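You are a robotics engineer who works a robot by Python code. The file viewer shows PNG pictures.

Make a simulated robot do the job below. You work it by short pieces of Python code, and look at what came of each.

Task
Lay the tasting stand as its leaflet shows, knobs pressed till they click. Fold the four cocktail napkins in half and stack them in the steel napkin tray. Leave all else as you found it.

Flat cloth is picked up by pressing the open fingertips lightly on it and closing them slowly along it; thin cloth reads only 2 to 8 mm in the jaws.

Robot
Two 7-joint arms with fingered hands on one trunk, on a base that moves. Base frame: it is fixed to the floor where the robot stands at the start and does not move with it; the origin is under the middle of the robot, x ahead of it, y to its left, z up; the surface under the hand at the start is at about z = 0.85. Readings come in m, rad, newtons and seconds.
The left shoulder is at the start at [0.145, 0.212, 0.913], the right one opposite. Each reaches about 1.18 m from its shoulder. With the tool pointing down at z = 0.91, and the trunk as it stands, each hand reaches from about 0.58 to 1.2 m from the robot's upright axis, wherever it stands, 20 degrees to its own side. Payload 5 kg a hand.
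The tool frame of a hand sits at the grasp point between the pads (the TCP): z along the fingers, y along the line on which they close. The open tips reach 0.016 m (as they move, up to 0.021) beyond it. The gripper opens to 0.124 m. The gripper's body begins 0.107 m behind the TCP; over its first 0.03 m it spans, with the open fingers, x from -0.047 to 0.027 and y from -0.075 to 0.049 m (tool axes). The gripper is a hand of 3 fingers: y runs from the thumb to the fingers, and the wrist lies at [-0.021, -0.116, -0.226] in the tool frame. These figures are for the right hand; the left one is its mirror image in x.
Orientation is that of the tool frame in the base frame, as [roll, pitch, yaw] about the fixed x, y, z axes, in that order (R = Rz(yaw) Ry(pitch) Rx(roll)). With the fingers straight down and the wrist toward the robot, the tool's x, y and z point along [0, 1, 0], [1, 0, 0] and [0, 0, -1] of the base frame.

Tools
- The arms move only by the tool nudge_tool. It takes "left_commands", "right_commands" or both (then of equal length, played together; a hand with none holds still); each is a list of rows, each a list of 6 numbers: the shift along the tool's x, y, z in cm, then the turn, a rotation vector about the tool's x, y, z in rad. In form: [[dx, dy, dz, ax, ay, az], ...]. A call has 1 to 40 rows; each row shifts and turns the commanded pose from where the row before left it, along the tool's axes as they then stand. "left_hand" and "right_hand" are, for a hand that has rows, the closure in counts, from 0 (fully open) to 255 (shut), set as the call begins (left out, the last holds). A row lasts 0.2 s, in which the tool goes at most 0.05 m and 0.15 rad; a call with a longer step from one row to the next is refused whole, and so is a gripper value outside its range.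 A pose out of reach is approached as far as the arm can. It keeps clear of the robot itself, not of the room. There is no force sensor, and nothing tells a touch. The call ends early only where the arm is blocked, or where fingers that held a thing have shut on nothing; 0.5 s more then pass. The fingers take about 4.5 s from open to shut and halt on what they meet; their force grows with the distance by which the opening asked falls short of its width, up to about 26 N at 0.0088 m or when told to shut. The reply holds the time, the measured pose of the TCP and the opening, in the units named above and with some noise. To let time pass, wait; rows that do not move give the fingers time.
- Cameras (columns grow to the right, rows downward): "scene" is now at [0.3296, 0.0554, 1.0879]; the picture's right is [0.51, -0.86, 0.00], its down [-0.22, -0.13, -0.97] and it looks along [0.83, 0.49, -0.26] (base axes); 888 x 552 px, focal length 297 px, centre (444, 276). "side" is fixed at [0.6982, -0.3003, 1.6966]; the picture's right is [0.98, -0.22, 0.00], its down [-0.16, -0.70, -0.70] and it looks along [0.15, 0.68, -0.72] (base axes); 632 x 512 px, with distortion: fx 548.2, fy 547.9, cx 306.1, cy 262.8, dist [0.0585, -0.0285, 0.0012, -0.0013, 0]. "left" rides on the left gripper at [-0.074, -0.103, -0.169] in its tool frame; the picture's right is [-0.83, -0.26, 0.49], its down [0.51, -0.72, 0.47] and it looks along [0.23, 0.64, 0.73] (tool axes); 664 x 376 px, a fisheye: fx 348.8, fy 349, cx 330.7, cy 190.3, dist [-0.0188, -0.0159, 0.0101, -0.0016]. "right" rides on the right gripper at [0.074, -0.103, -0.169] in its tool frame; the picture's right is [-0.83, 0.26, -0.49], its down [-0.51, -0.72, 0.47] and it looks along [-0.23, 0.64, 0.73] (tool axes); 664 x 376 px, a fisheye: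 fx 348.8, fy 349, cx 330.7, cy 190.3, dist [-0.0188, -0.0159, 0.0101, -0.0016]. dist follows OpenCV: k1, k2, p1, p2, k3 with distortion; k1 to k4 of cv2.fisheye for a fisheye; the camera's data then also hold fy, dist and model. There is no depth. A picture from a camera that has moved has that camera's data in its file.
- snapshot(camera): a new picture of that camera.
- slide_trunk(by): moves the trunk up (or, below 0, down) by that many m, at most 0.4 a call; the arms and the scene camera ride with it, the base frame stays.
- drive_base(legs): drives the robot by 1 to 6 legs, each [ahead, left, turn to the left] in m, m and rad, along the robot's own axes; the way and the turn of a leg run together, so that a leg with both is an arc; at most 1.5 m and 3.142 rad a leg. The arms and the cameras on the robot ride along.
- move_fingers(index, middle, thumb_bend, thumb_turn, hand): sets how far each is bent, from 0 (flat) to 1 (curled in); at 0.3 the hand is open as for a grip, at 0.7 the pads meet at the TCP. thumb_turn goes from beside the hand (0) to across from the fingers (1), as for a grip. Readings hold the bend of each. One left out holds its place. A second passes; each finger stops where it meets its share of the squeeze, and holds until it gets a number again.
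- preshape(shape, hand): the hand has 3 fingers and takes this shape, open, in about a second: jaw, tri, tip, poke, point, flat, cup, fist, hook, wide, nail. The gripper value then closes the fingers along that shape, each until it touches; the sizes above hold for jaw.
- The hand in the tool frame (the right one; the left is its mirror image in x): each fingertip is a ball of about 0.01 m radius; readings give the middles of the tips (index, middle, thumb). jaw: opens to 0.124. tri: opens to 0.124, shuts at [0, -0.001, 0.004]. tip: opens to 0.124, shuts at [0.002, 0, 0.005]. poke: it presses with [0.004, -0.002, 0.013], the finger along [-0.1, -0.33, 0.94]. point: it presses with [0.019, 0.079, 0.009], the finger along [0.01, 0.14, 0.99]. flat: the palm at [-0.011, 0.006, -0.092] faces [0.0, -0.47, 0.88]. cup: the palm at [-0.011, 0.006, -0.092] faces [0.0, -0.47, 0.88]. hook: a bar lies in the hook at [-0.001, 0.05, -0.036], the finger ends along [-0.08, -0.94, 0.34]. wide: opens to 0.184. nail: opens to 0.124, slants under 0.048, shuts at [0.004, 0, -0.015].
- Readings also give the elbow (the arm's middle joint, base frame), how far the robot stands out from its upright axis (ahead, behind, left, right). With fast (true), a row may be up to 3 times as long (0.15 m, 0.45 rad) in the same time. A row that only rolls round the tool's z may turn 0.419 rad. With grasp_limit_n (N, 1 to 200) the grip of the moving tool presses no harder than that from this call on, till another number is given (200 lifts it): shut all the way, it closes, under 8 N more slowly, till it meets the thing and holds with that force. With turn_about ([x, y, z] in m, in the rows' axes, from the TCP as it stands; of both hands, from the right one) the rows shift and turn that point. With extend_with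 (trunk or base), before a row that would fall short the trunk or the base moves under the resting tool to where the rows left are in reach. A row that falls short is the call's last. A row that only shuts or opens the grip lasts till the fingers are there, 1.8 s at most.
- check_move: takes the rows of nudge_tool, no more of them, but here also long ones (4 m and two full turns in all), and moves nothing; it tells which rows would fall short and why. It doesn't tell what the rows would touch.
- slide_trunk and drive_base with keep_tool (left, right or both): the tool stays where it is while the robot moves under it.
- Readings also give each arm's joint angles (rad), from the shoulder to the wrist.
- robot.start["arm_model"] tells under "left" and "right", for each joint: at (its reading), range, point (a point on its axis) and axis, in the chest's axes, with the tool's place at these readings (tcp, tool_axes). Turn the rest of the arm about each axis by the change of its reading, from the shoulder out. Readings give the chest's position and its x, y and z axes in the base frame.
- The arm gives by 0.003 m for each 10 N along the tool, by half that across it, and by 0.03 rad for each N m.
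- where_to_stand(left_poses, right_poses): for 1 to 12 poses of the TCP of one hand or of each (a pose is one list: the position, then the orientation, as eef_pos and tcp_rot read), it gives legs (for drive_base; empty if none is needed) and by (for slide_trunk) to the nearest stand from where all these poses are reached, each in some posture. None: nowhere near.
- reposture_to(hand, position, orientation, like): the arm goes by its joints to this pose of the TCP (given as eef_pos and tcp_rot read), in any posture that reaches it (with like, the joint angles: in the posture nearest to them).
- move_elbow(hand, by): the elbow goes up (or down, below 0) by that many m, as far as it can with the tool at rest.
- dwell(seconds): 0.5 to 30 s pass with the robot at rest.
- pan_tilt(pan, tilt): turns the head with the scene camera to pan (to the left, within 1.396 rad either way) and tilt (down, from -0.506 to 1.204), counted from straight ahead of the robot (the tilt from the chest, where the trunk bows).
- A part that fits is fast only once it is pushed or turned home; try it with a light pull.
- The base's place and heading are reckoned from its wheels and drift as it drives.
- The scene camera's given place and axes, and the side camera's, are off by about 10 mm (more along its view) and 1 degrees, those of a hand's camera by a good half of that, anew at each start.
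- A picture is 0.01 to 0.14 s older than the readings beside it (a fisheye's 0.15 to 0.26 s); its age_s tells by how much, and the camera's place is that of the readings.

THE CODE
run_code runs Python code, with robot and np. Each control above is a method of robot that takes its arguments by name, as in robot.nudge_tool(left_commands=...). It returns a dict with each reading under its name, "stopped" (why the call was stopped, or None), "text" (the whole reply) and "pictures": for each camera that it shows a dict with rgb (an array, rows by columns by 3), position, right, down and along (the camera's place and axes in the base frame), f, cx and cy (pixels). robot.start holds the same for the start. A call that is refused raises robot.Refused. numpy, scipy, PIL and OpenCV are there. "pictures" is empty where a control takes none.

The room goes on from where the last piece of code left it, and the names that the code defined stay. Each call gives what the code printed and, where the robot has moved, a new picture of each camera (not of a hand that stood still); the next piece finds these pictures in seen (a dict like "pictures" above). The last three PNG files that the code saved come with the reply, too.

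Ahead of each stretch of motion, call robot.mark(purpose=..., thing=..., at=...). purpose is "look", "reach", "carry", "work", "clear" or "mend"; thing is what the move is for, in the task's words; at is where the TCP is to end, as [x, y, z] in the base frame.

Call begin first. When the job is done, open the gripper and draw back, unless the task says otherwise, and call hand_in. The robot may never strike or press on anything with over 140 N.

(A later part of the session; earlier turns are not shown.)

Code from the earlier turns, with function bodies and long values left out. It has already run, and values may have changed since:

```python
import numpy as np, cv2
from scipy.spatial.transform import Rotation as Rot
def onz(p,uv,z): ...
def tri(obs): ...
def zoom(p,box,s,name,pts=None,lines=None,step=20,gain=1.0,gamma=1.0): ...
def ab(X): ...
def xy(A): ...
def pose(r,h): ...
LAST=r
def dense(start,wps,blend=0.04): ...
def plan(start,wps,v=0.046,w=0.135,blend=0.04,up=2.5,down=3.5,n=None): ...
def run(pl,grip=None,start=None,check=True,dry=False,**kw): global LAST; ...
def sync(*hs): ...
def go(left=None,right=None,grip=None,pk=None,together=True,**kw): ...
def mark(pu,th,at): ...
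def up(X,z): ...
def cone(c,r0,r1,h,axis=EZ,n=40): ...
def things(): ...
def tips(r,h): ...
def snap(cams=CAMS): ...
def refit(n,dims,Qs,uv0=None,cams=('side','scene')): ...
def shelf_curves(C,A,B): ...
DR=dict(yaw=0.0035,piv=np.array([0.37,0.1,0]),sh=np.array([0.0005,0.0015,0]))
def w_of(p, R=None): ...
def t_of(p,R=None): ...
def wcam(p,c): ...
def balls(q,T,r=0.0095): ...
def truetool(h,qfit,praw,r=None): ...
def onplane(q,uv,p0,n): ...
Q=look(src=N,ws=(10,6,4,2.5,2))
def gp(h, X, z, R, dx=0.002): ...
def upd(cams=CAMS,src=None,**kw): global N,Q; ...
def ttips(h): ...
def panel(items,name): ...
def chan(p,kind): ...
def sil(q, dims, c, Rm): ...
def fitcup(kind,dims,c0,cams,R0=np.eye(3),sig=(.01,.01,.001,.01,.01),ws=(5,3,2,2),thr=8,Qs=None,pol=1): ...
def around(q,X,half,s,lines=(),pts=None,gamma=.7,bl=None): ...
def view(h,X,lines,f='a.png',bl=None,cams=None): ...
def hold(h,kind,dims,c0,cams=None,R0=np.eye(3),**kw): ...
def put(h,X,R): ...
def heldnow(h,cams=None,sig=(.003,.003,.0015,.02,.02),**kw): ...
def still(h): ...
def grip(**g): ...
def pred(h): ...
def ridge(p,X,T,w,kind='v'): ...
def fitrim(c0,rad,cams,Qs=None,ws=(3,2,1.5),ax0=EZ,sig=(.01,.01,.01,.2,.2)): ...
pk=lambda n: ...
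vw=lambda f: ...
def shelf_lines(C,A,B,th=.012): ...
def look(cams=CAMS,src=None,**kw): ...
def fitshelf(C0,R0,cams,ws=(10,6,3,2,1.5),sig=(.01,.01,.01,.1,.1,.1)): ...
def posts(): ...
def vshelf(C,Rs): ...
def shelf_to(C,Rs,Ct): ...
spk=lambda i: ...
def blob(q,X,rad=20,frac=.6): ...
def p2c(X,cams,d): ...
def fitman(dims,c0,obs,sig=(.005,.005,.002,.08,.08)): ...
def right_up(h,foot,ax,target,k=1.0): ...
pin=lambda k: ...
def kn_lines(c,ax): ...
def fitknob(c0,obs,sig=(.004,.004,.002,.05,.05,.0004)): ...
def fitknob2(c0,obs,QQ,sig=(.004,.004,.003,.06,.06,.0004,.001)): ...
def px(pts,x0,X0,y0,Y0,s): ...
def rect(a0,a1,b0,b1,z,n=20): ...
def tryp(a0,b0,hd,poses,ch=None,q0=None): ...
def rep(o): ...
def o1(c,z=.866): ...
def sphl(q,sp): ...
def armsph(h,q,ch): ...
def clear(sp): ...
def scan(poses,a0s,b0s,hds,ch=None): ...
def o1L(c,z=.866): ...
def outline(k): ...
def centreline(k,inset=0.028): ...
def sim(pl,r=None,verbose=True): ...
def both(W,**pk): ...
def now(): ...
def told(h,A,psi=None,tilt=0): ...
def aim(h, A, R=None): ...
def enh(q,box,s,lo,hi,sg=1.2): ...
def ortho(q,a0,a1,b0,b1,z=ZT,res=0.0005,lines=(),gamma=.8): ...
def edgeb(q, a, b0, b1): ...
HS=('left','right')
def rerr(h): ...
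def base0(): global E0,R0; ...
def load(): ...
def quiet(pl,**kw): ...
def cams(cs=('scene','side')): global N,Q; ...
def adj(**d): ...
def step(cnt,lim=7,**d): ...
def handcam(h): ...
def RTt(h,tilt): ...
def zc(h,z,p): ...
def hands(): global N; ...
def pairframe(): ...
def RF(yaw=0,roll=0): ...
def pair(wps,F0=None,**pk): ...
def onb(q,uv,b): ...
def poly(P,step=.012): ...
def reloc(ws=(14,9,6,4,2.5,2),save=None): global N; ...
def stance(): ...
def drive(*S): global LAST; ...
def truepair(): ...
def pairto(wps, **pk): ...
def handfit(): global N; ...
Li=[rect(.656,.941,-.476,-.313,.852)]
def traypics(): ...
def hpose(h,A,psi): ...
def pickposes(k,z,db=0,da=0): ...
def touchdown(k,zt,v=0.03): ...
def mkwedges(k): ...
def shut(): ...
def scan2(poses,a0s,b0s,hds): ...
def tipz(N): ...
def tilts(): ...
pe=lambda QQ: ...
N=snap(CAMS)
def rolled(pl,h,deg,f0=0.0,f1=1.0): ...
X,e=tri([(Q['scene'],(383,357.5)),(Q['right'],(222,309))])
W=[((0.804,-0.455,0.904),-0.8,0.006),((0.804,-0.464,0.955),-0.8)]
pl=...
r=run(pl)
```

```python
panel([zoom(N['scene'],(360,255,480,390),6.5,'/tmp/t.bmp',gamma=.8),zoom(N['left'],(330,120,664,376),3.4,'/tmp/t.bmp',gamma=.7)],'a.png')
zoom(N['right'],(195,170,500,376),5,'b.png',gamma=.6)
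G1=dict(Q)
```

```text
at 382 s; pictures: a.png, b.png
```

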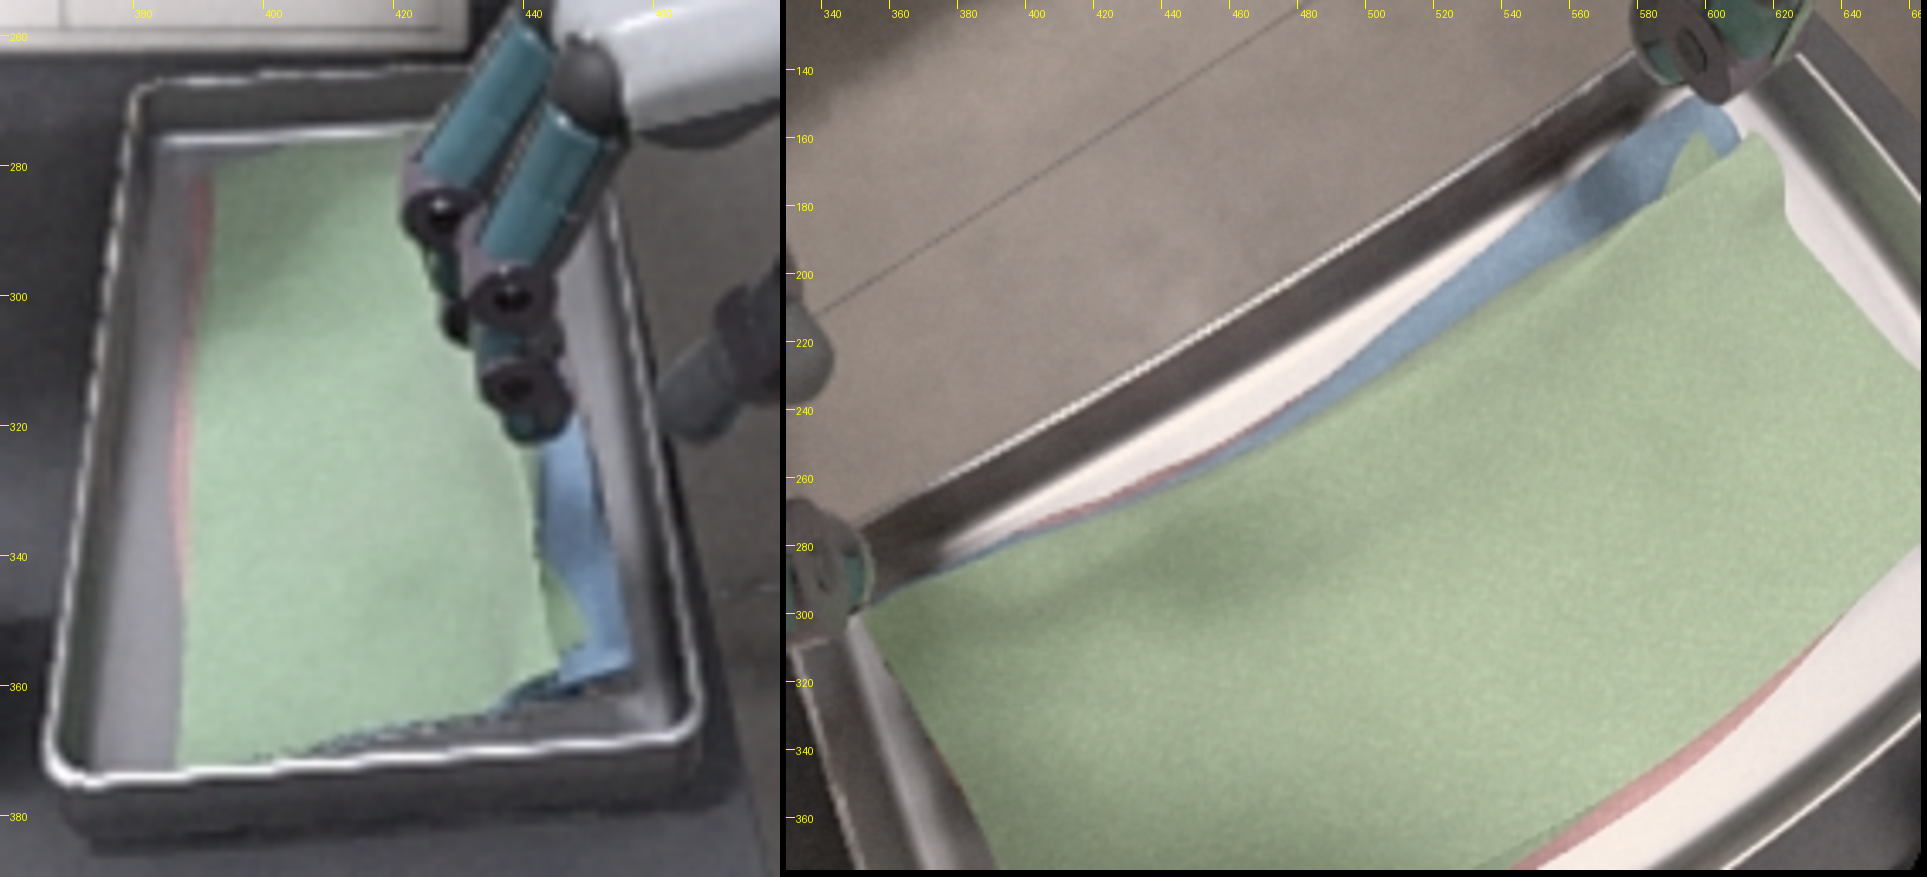

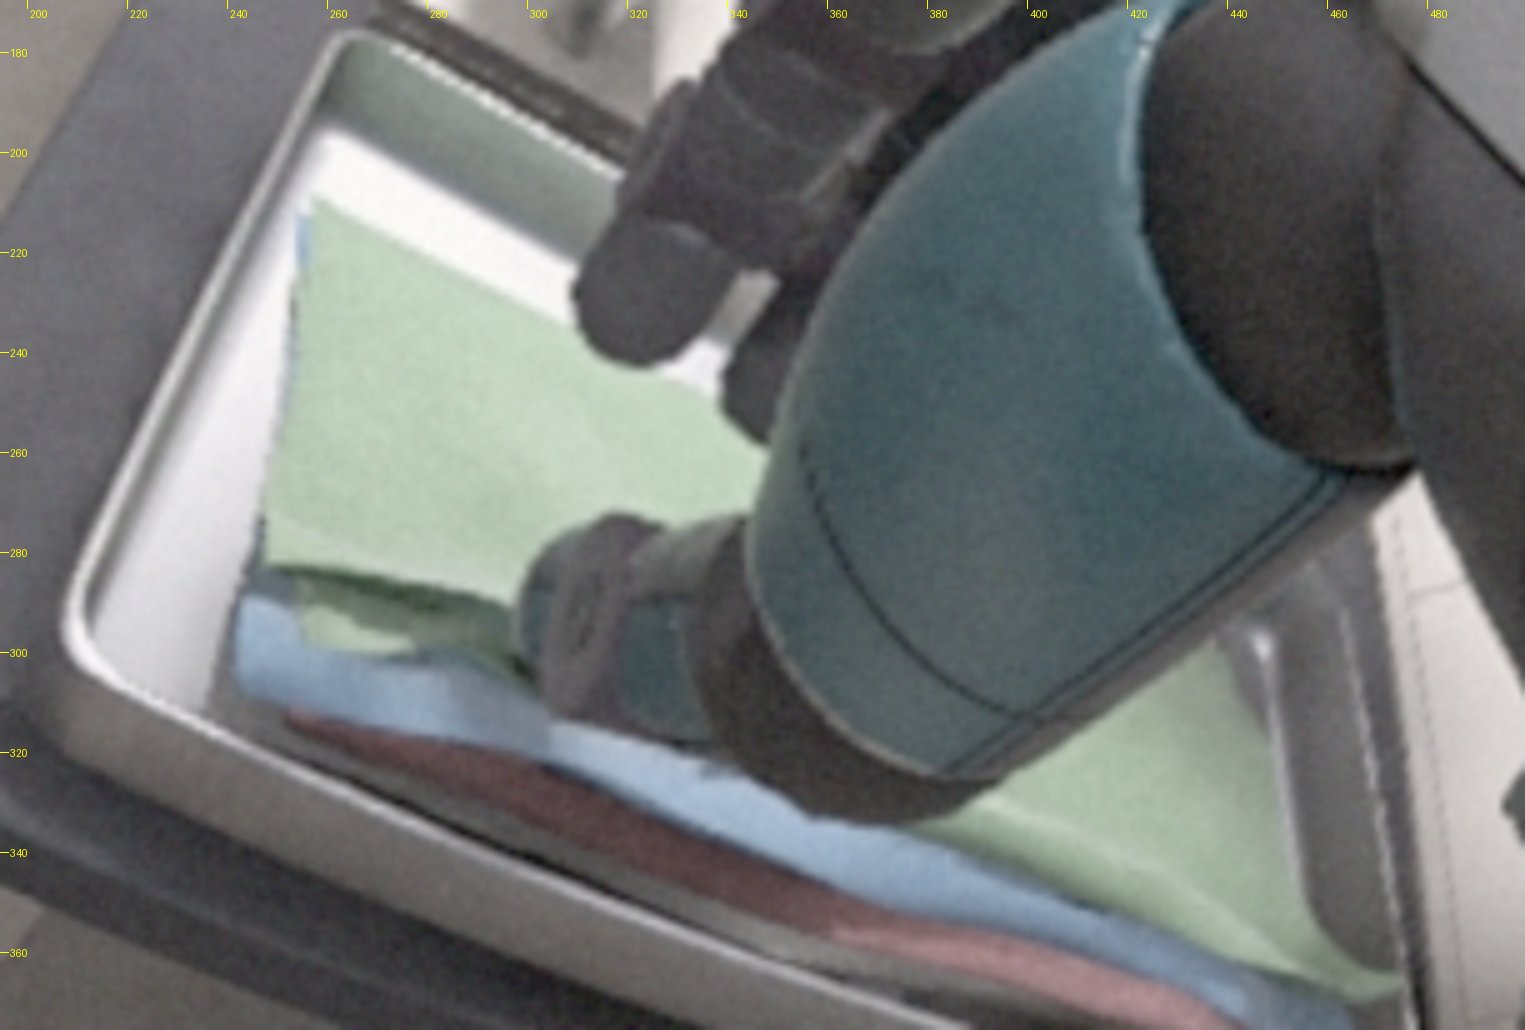

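```python
def T(nm,*o):
    X,e=tri([(G1[c],uv) for c,uv in o]); print(nm,ab(X),e); return ab(X)
T('near fold top',('scene',(445.5,357.5)),('right',(247.5,282)),('left',(614,159)))
T('near fold low',('scene',(449.5,354)),('right',(255,298)),('left',(598.5,158)))
T('blue near fold',('scene',(456.5,356.5)),('right',(242,307)),('left',(599,150)))
T('far fold',('right',(474,366)),('left',(350,300)))
print('near left',ab(onz(G1['right'],np.array([(257,208.5)]),.857)),ab(onz(G1['scene'],np.array([(392.5,281)]),.857)))
```

```text
near fold top [ 0.6773 -0.4465  0.8788] [array([ 0.5, -0.3]), array([-1.8, -3.3]), array([-2.2,  1.4])]
near fold low [ 0.6869 -0.4556  0.876 ] [array([ 1.1, -0.8]), array([-2.5, -3.2]), array([-1.2,  2.4])]
blue near fold [ 0.6803 -0.4652  0.8732] [array([-0. ,  0.3]), array([-1.8, -4.4]), array([-4. ,  0.2])]
far fold [ 0.9155 -0.4554  0.897 ] [array([0.2, 0.1]), array([0.2, 0.1])]
near left [[ 0.6677 -0.3437  0.857 ]] [[ 0.9191 -0.3452  0.857 ]]
at 382 s; pictures: none, as the robot has not moved
```

```python
pl=rolled(pairto([((0.805,-0.436,0.925),-0.8,0.015),((0.805,-0.433,0.8835),-0.8)],v=0.014,down=4),'right',-16,0,0.7); sim(pl)
mark('work','green napkin',pl['left'][-1][0])
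base0(); r=run(pl)
if r is not None: load(); print(tilts())
```

```text
10 {'room': (np.float64(0.066), 'right', 'stand16', 9), 'self': (np.float64(0.099), 14, 13, 6), 'lim': (np.float64(0.48), 'left', 2, 0)} {'left': array([0.73, 0.01, 1.28]), 'right': array([ 0.36, -0.87,  1.15])}
left n 10 t 384.7 at [ 0.8631 -0.4754  0.8866] err mm [0.3 0.1 0.2] rot [-0.002 -0.004  0.004] gap 0.0216 elbow [0.73 0.01 1.27] q [-0.435, 2.037, 0.695, 1.819, 2.175, -0.618, -0.702]
right n 10 t 384.7 at [ 0.671  -0.4527  0.885 ] err mm [ 0.1 -0.2 -0.1] rot [-0.    -0.003  0.   ] gap 0.0226 elbow [ 0.36 -0.87  1.15] q [2.1, 0.243, -1.662, 1.733, 1.99, -0.997, -0.815]
left z 0.8866 press mm 0.3 roll -0.002 gap 0.0216 [[-0.0077, 0.0199, 0.0046], [0.0157, 0.0204, 0.006], [0.0001, -0.022, 0.0033]]
right z 0.8850 press mm 0.0 roll -0.0024 gap 0.0226 [[0.0092, 0.0198, 0.0045], [-0.0165, 0.0194, 0.0047], [0.0, -0.0227, 0.0031]]
{'left': (0.21, 0.23), 'right': (0.09, 0.4)}
at 385 s; pictures: scene, right, left, side
```

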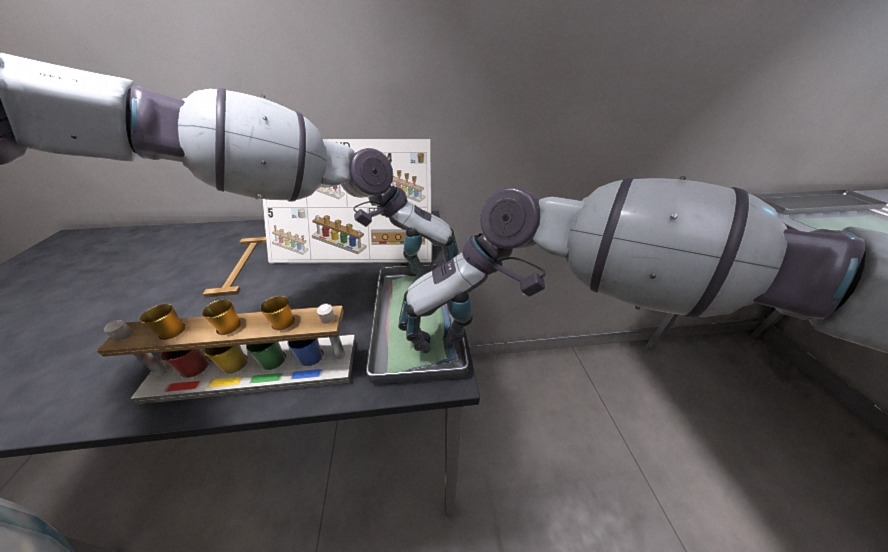

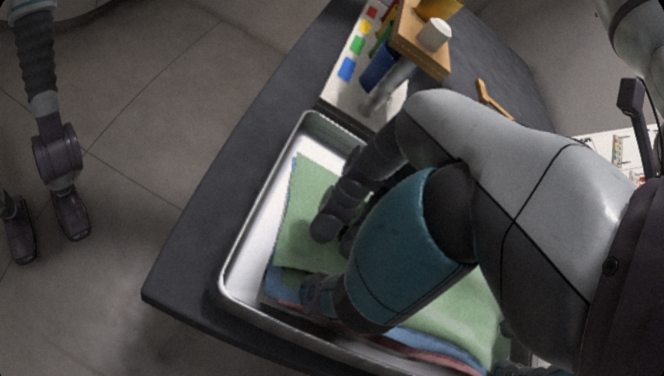

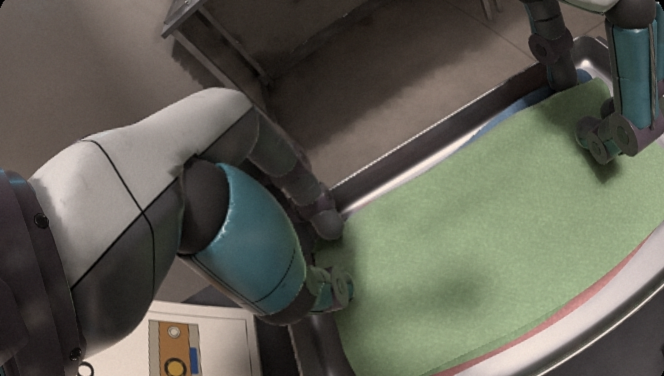

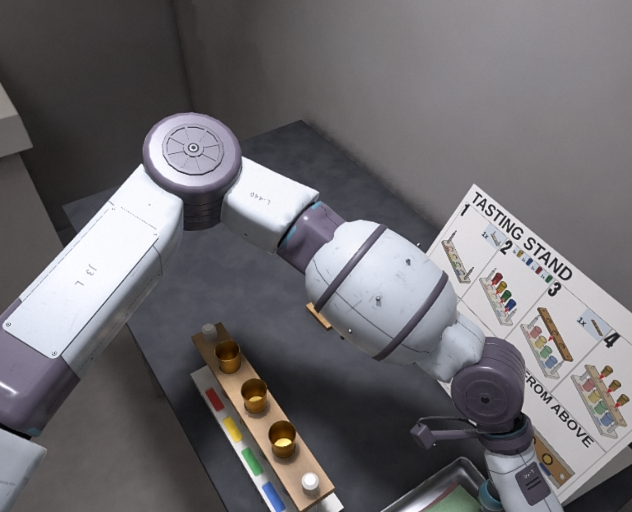

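```python
pl=pairto([((0.805,-0.433,0.945),-0.8)],v=0.018,up=3,down=1.5)
mark('clear','green napkin',pl['left'][-1][0])
r=run(pl); 
if r['stopped']: sync()
handfit(); G2=dict(Q)
pl=pairto([((0.802,-0.433,1.02),-0.8,0.04),((0.775,-0.425,1.16),-0.8)],v=0.04,up=2); sim(pl)
mark('clear','napkins',pl['left'][-1][0])
r=run(pl,grip={h:0 for h in HS}); now()
handfit(); panel([ortho(Q[c],.63,.97,-.51,-.29,z=.864,lines=Li,res=.0004,gamma=.8) for c in('left','scene','right')],'a.png')
zoom(N['scene'],(80,230,490,420),4.5,'b.png',gamma=.8,lines=None)
panel([zoom(G2['left']and G2['left'],(330,120,664,376),2.6,'/tmp/t.bmp',gamma=.7),zoom(G2['right'],(195,130,520,376),2.9,'/tmp/t.bmp',gamma=.6)],'c.png')
```

```text
left n 6 t 386.4 at [ 0.8628 -0.4747  0.9473] err mm [ 0.   0.8 -0.6] rot [-0.    -0.004  0.004] gap 0.0216 elbow [0.72 0.03 1.29] q [-0.337, 2.023, 0.707, 1.829, 2.182, -0.714, -0.658]
right n 6 t 386.4 at [ 0.6712 -0.4523  0.9463] err mm [ 0.2  0.1 -0.3] rot [-0.    -0.003  0.   ] gap 0.0226 elbow [ 0.36 -0.87  1.18] q [2.162, 0.246, -1.606, 1.742, 2.046, -1.049, -0.784]
left true [ 0.9043 -0.4336  0.9491] n 16 res mm [5.9 3.5 1.8]
right true [ 0.7084 -0.4309  0.9439] n 245 res mm [ 2.8 -2.4 -2.4]
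9 {'room': (np.float64(0.084), 'right', 'knobs16', 0), 'self': (np.float64(0.099), 14, 13, 0), 'lim': (np.float64(0.53), 'left', 2, 8)} {'left': array([0.68, 0.05, 1.35]), 'right': array([ 0.34, -0.86,  1.3 ])}
left n 9 t 388.6 at [ 0.8335 -0.4652  1.1626] err mm [ 0.1  0.1 -0.3] rot [0.    0.002 0.002] gap 0.1172 elbow [0.68 0.05 1.35] q [-0.037, 2.04, 0.791, 1.799, 2.286, -1.038, -0.524]
right n 9 t 388.6 at [ 0.6413 -0.4423  1.1615] err mm [-0.3  0.  -0.1] rot [-0.002 -0.003  0.   ] gap 0.123 elbow [ 0.34 -0.86  1.3 ] q [2.393, 0.253, -1.414, 1.721, 2.258, -1.232, -0.668]
left clear (np.float64(0.2444282324674953), 'brass1')
right clear (np.float64(0.24224452487240458), 'knobs16')
left true [ 0.8767 -0.4255  1.1606] n 57 res mm [ 8.3  4.2 -2. ]
right true [ 0.6788 -0.4233  1.1594] n 262 res mm [ 3.7 -2.7 -2.1]
at 389 s; pictures: scene, right, left, side, a.png, b.png, c.png
```

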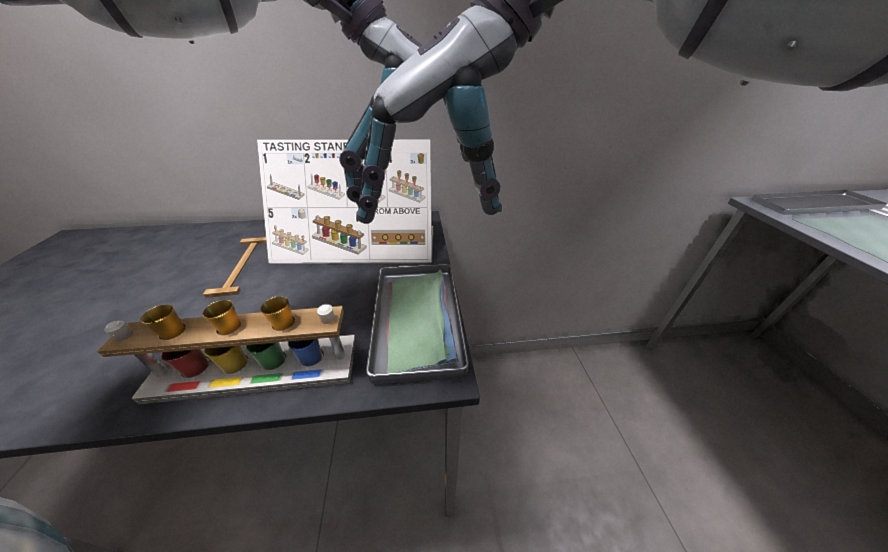

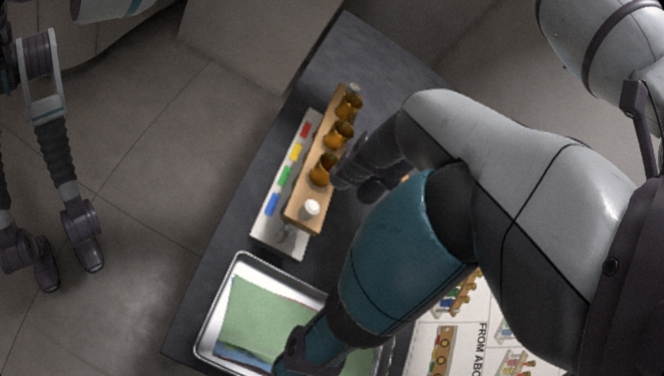

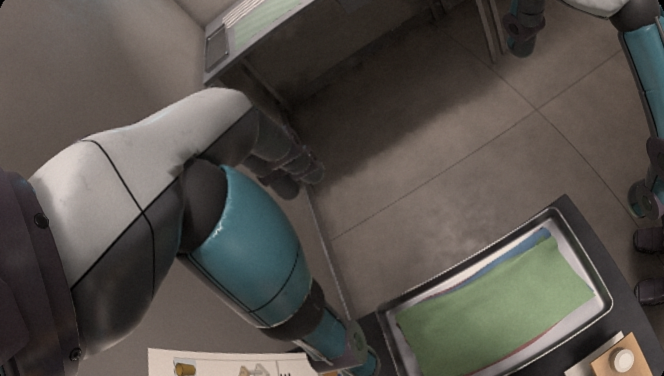

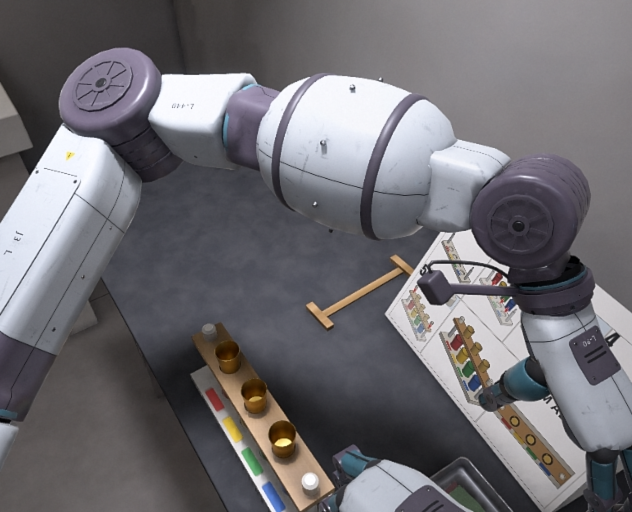

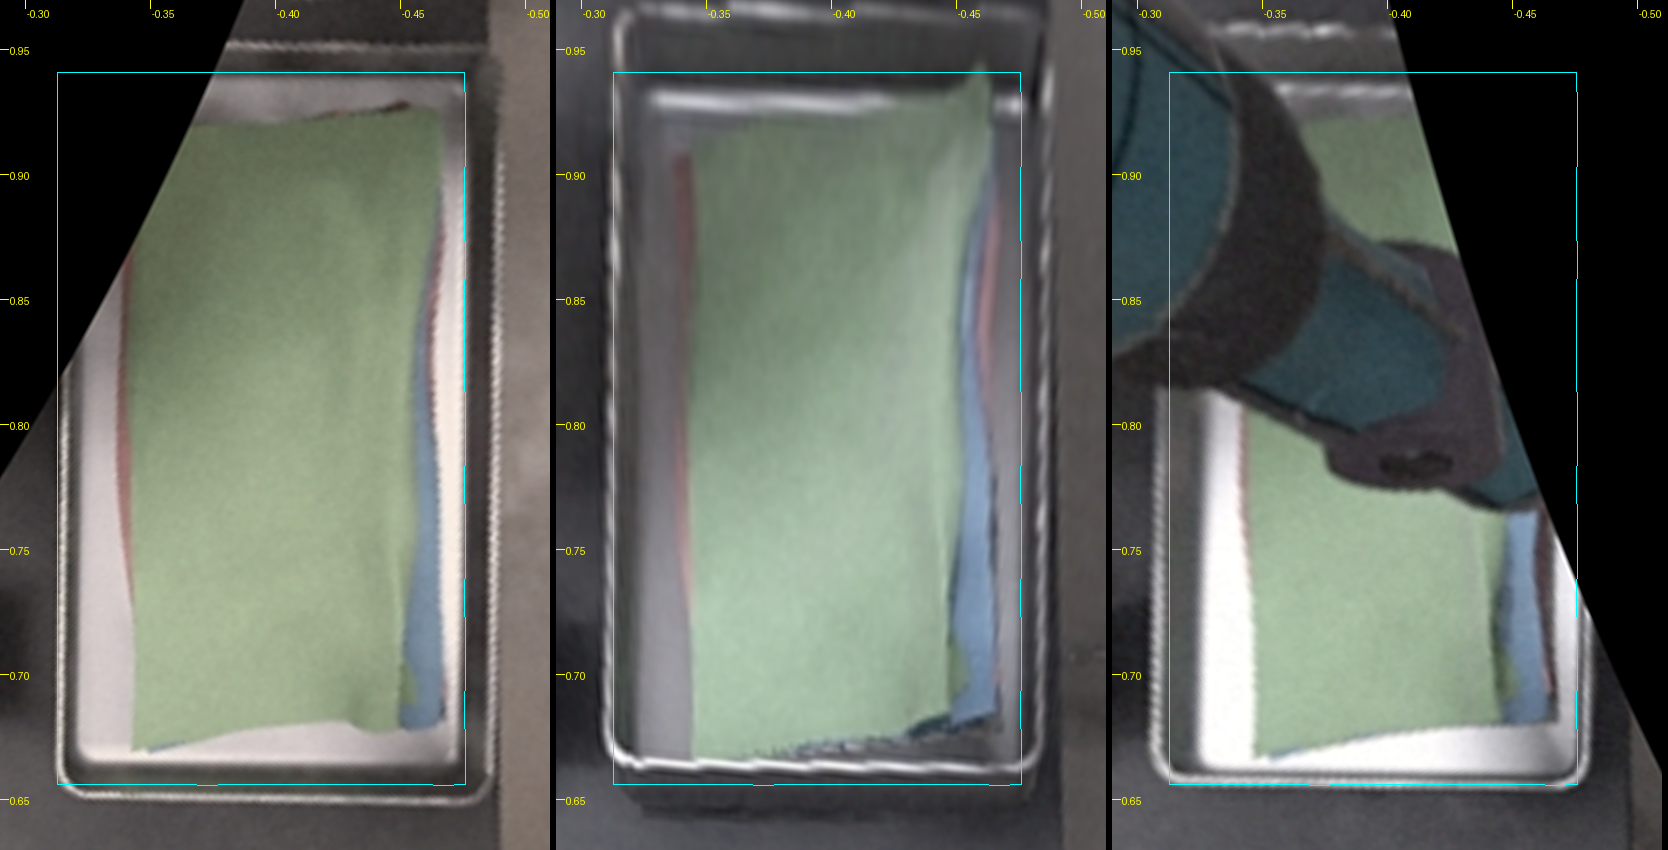

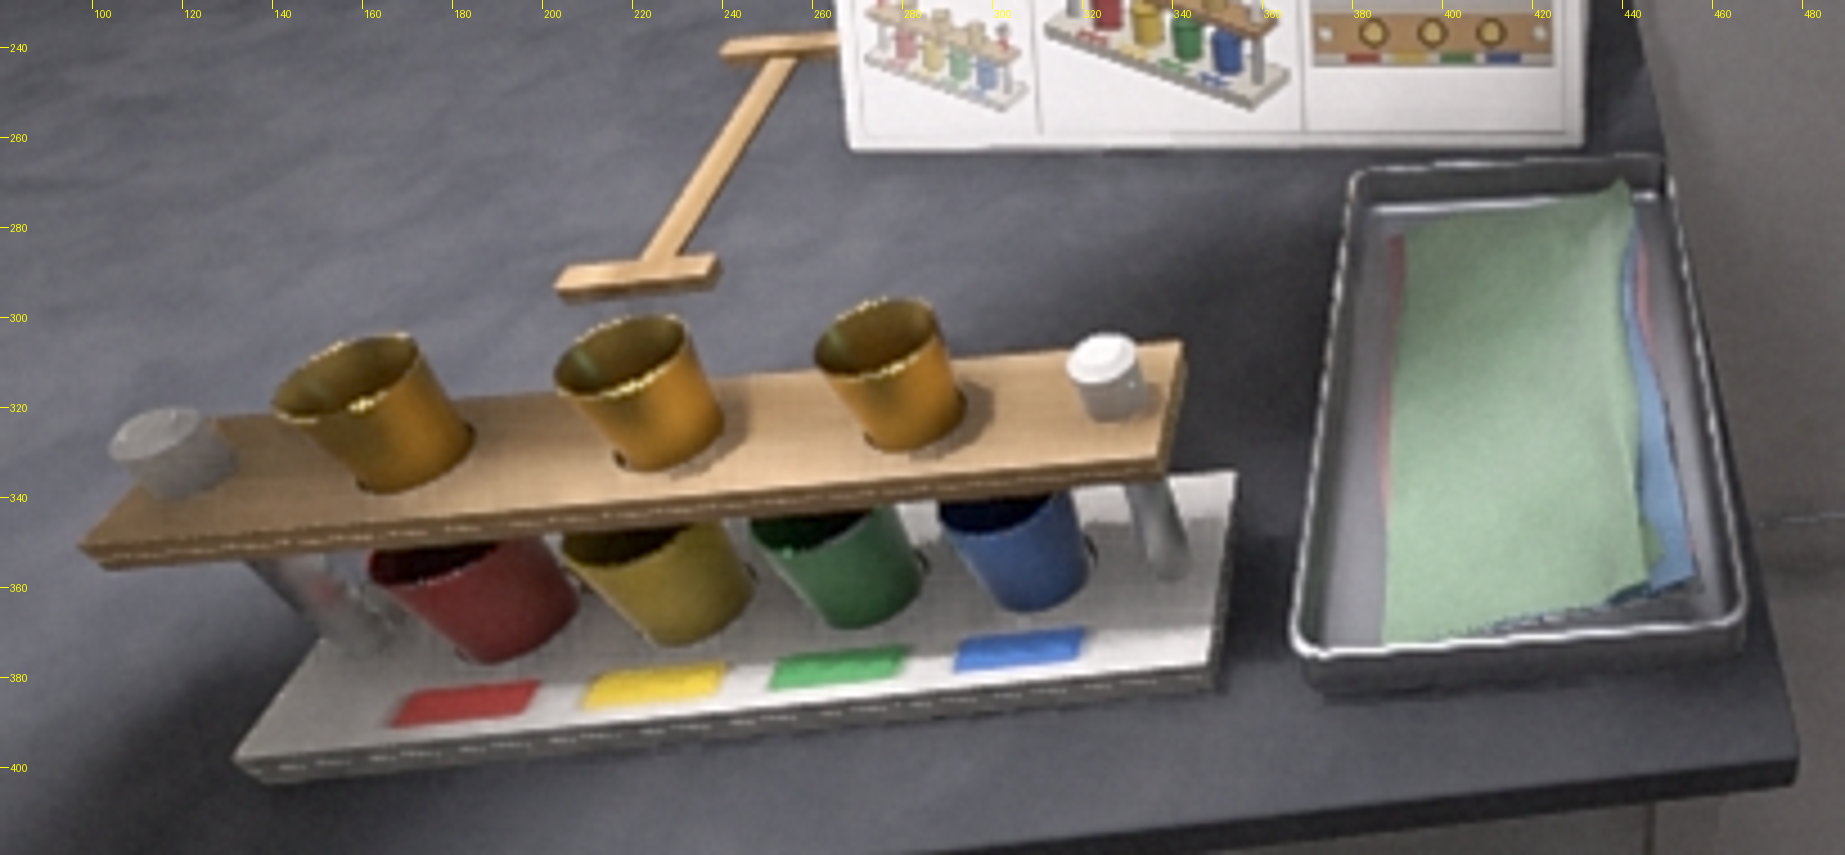

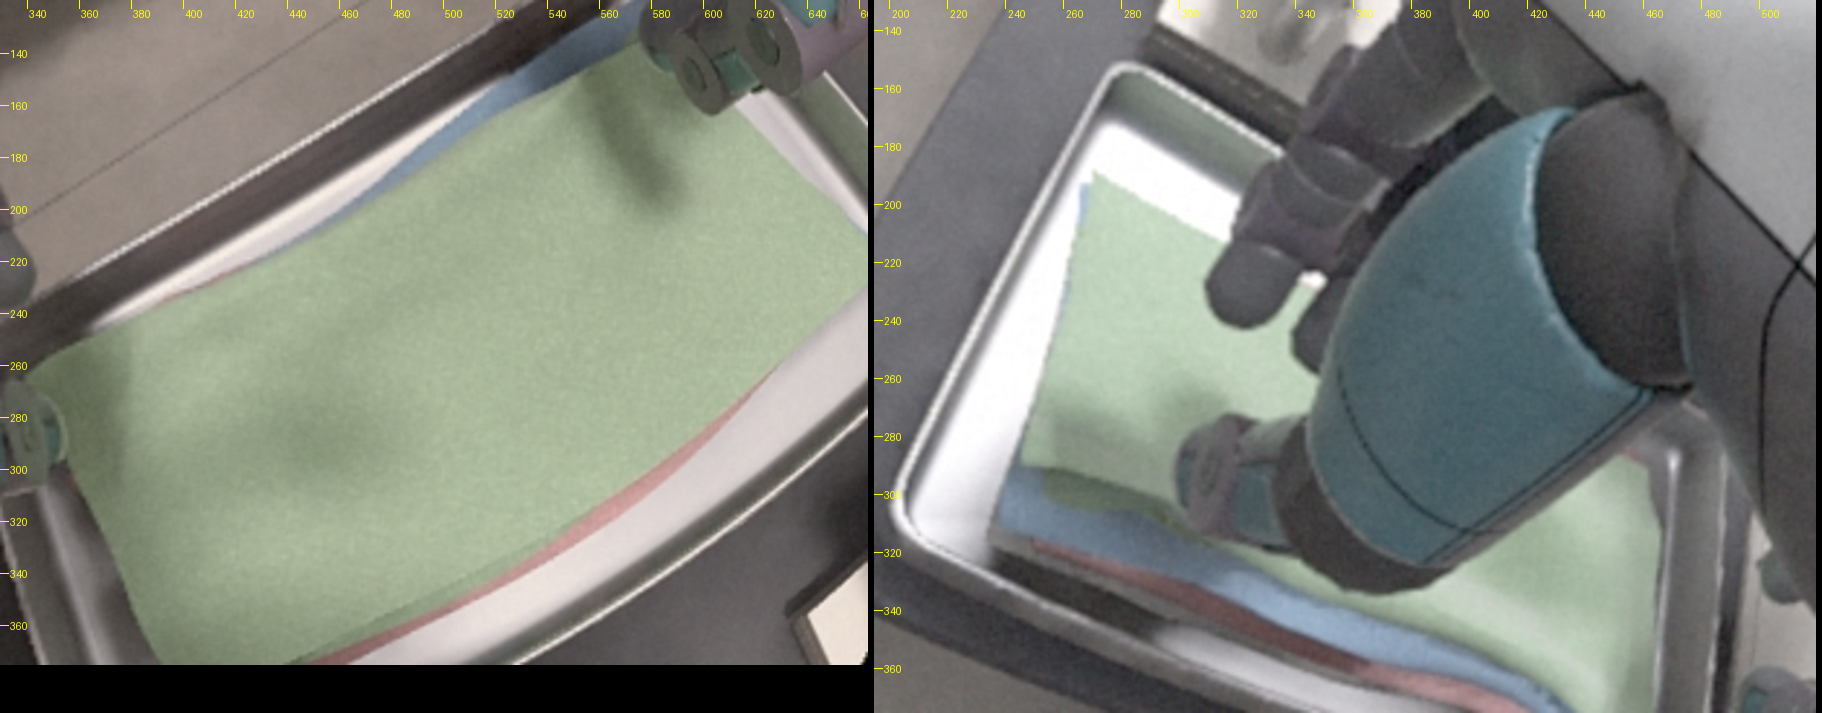

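```python
S0=robot.start['pictures']['side']['rgb']; S1=snap(('side',))['side']['rgb']
panel([S0,S1,((S0.astype(int)+S1)//2).astype(np.uint8)],'a.png')
X,e=tri([(Q['scene'],(439.5,269.5)),(Q['left'],(396,313))]); print('far fold tip',ab(X),e)
print({h:(LAST[h+'_finger_gap'],ab(w_of(pose(LAST,h)[0]))) for h in HS})
```

```text
far fold tip [ 0.9174 -0.4585  0.8849] [array([ 0.6, -0.3]), array([0.6, 0.8])]
{'left': (0.1172, array([ 0.8684, -0.4297,  1.1626])), 'right': (0.123, array([ 0.6751, -0.4206,  1.1615]))}
at 391 s; pictures: a.png
```

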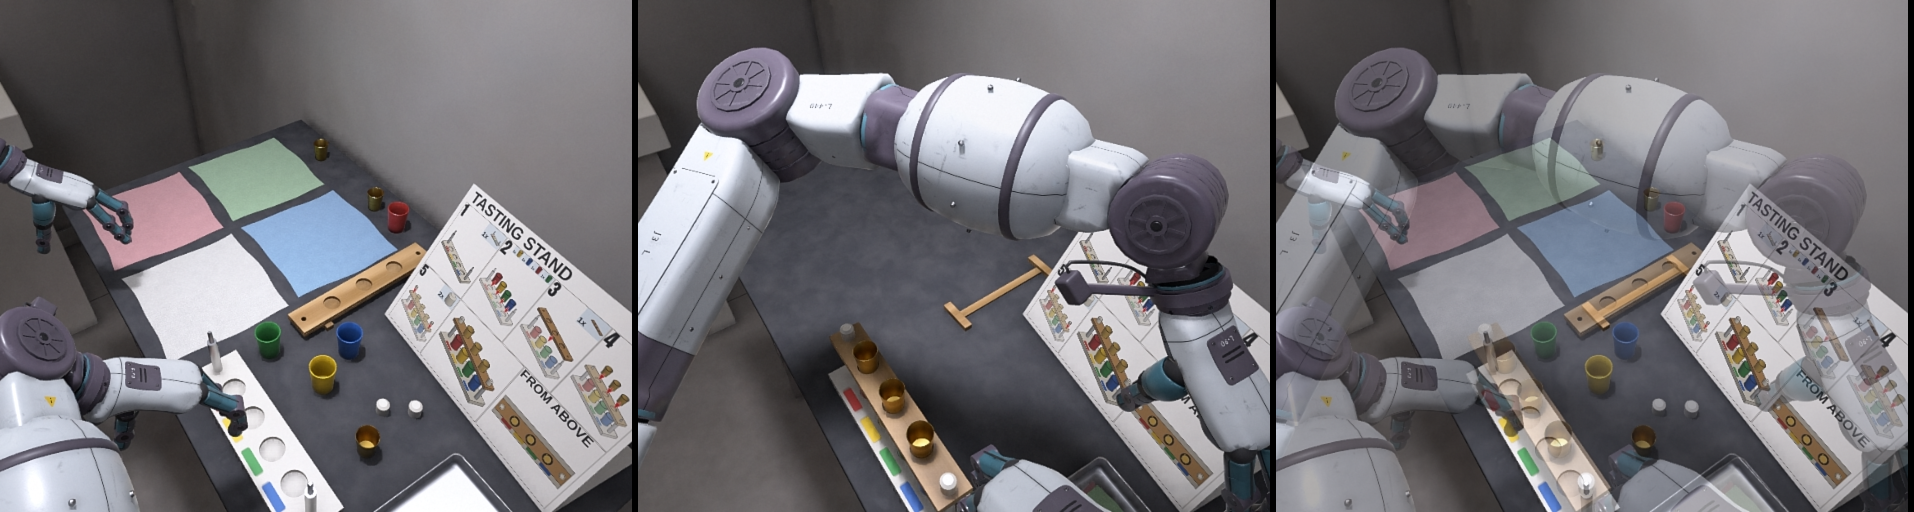

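Request:
hand_in()

```text
Handed in.
```

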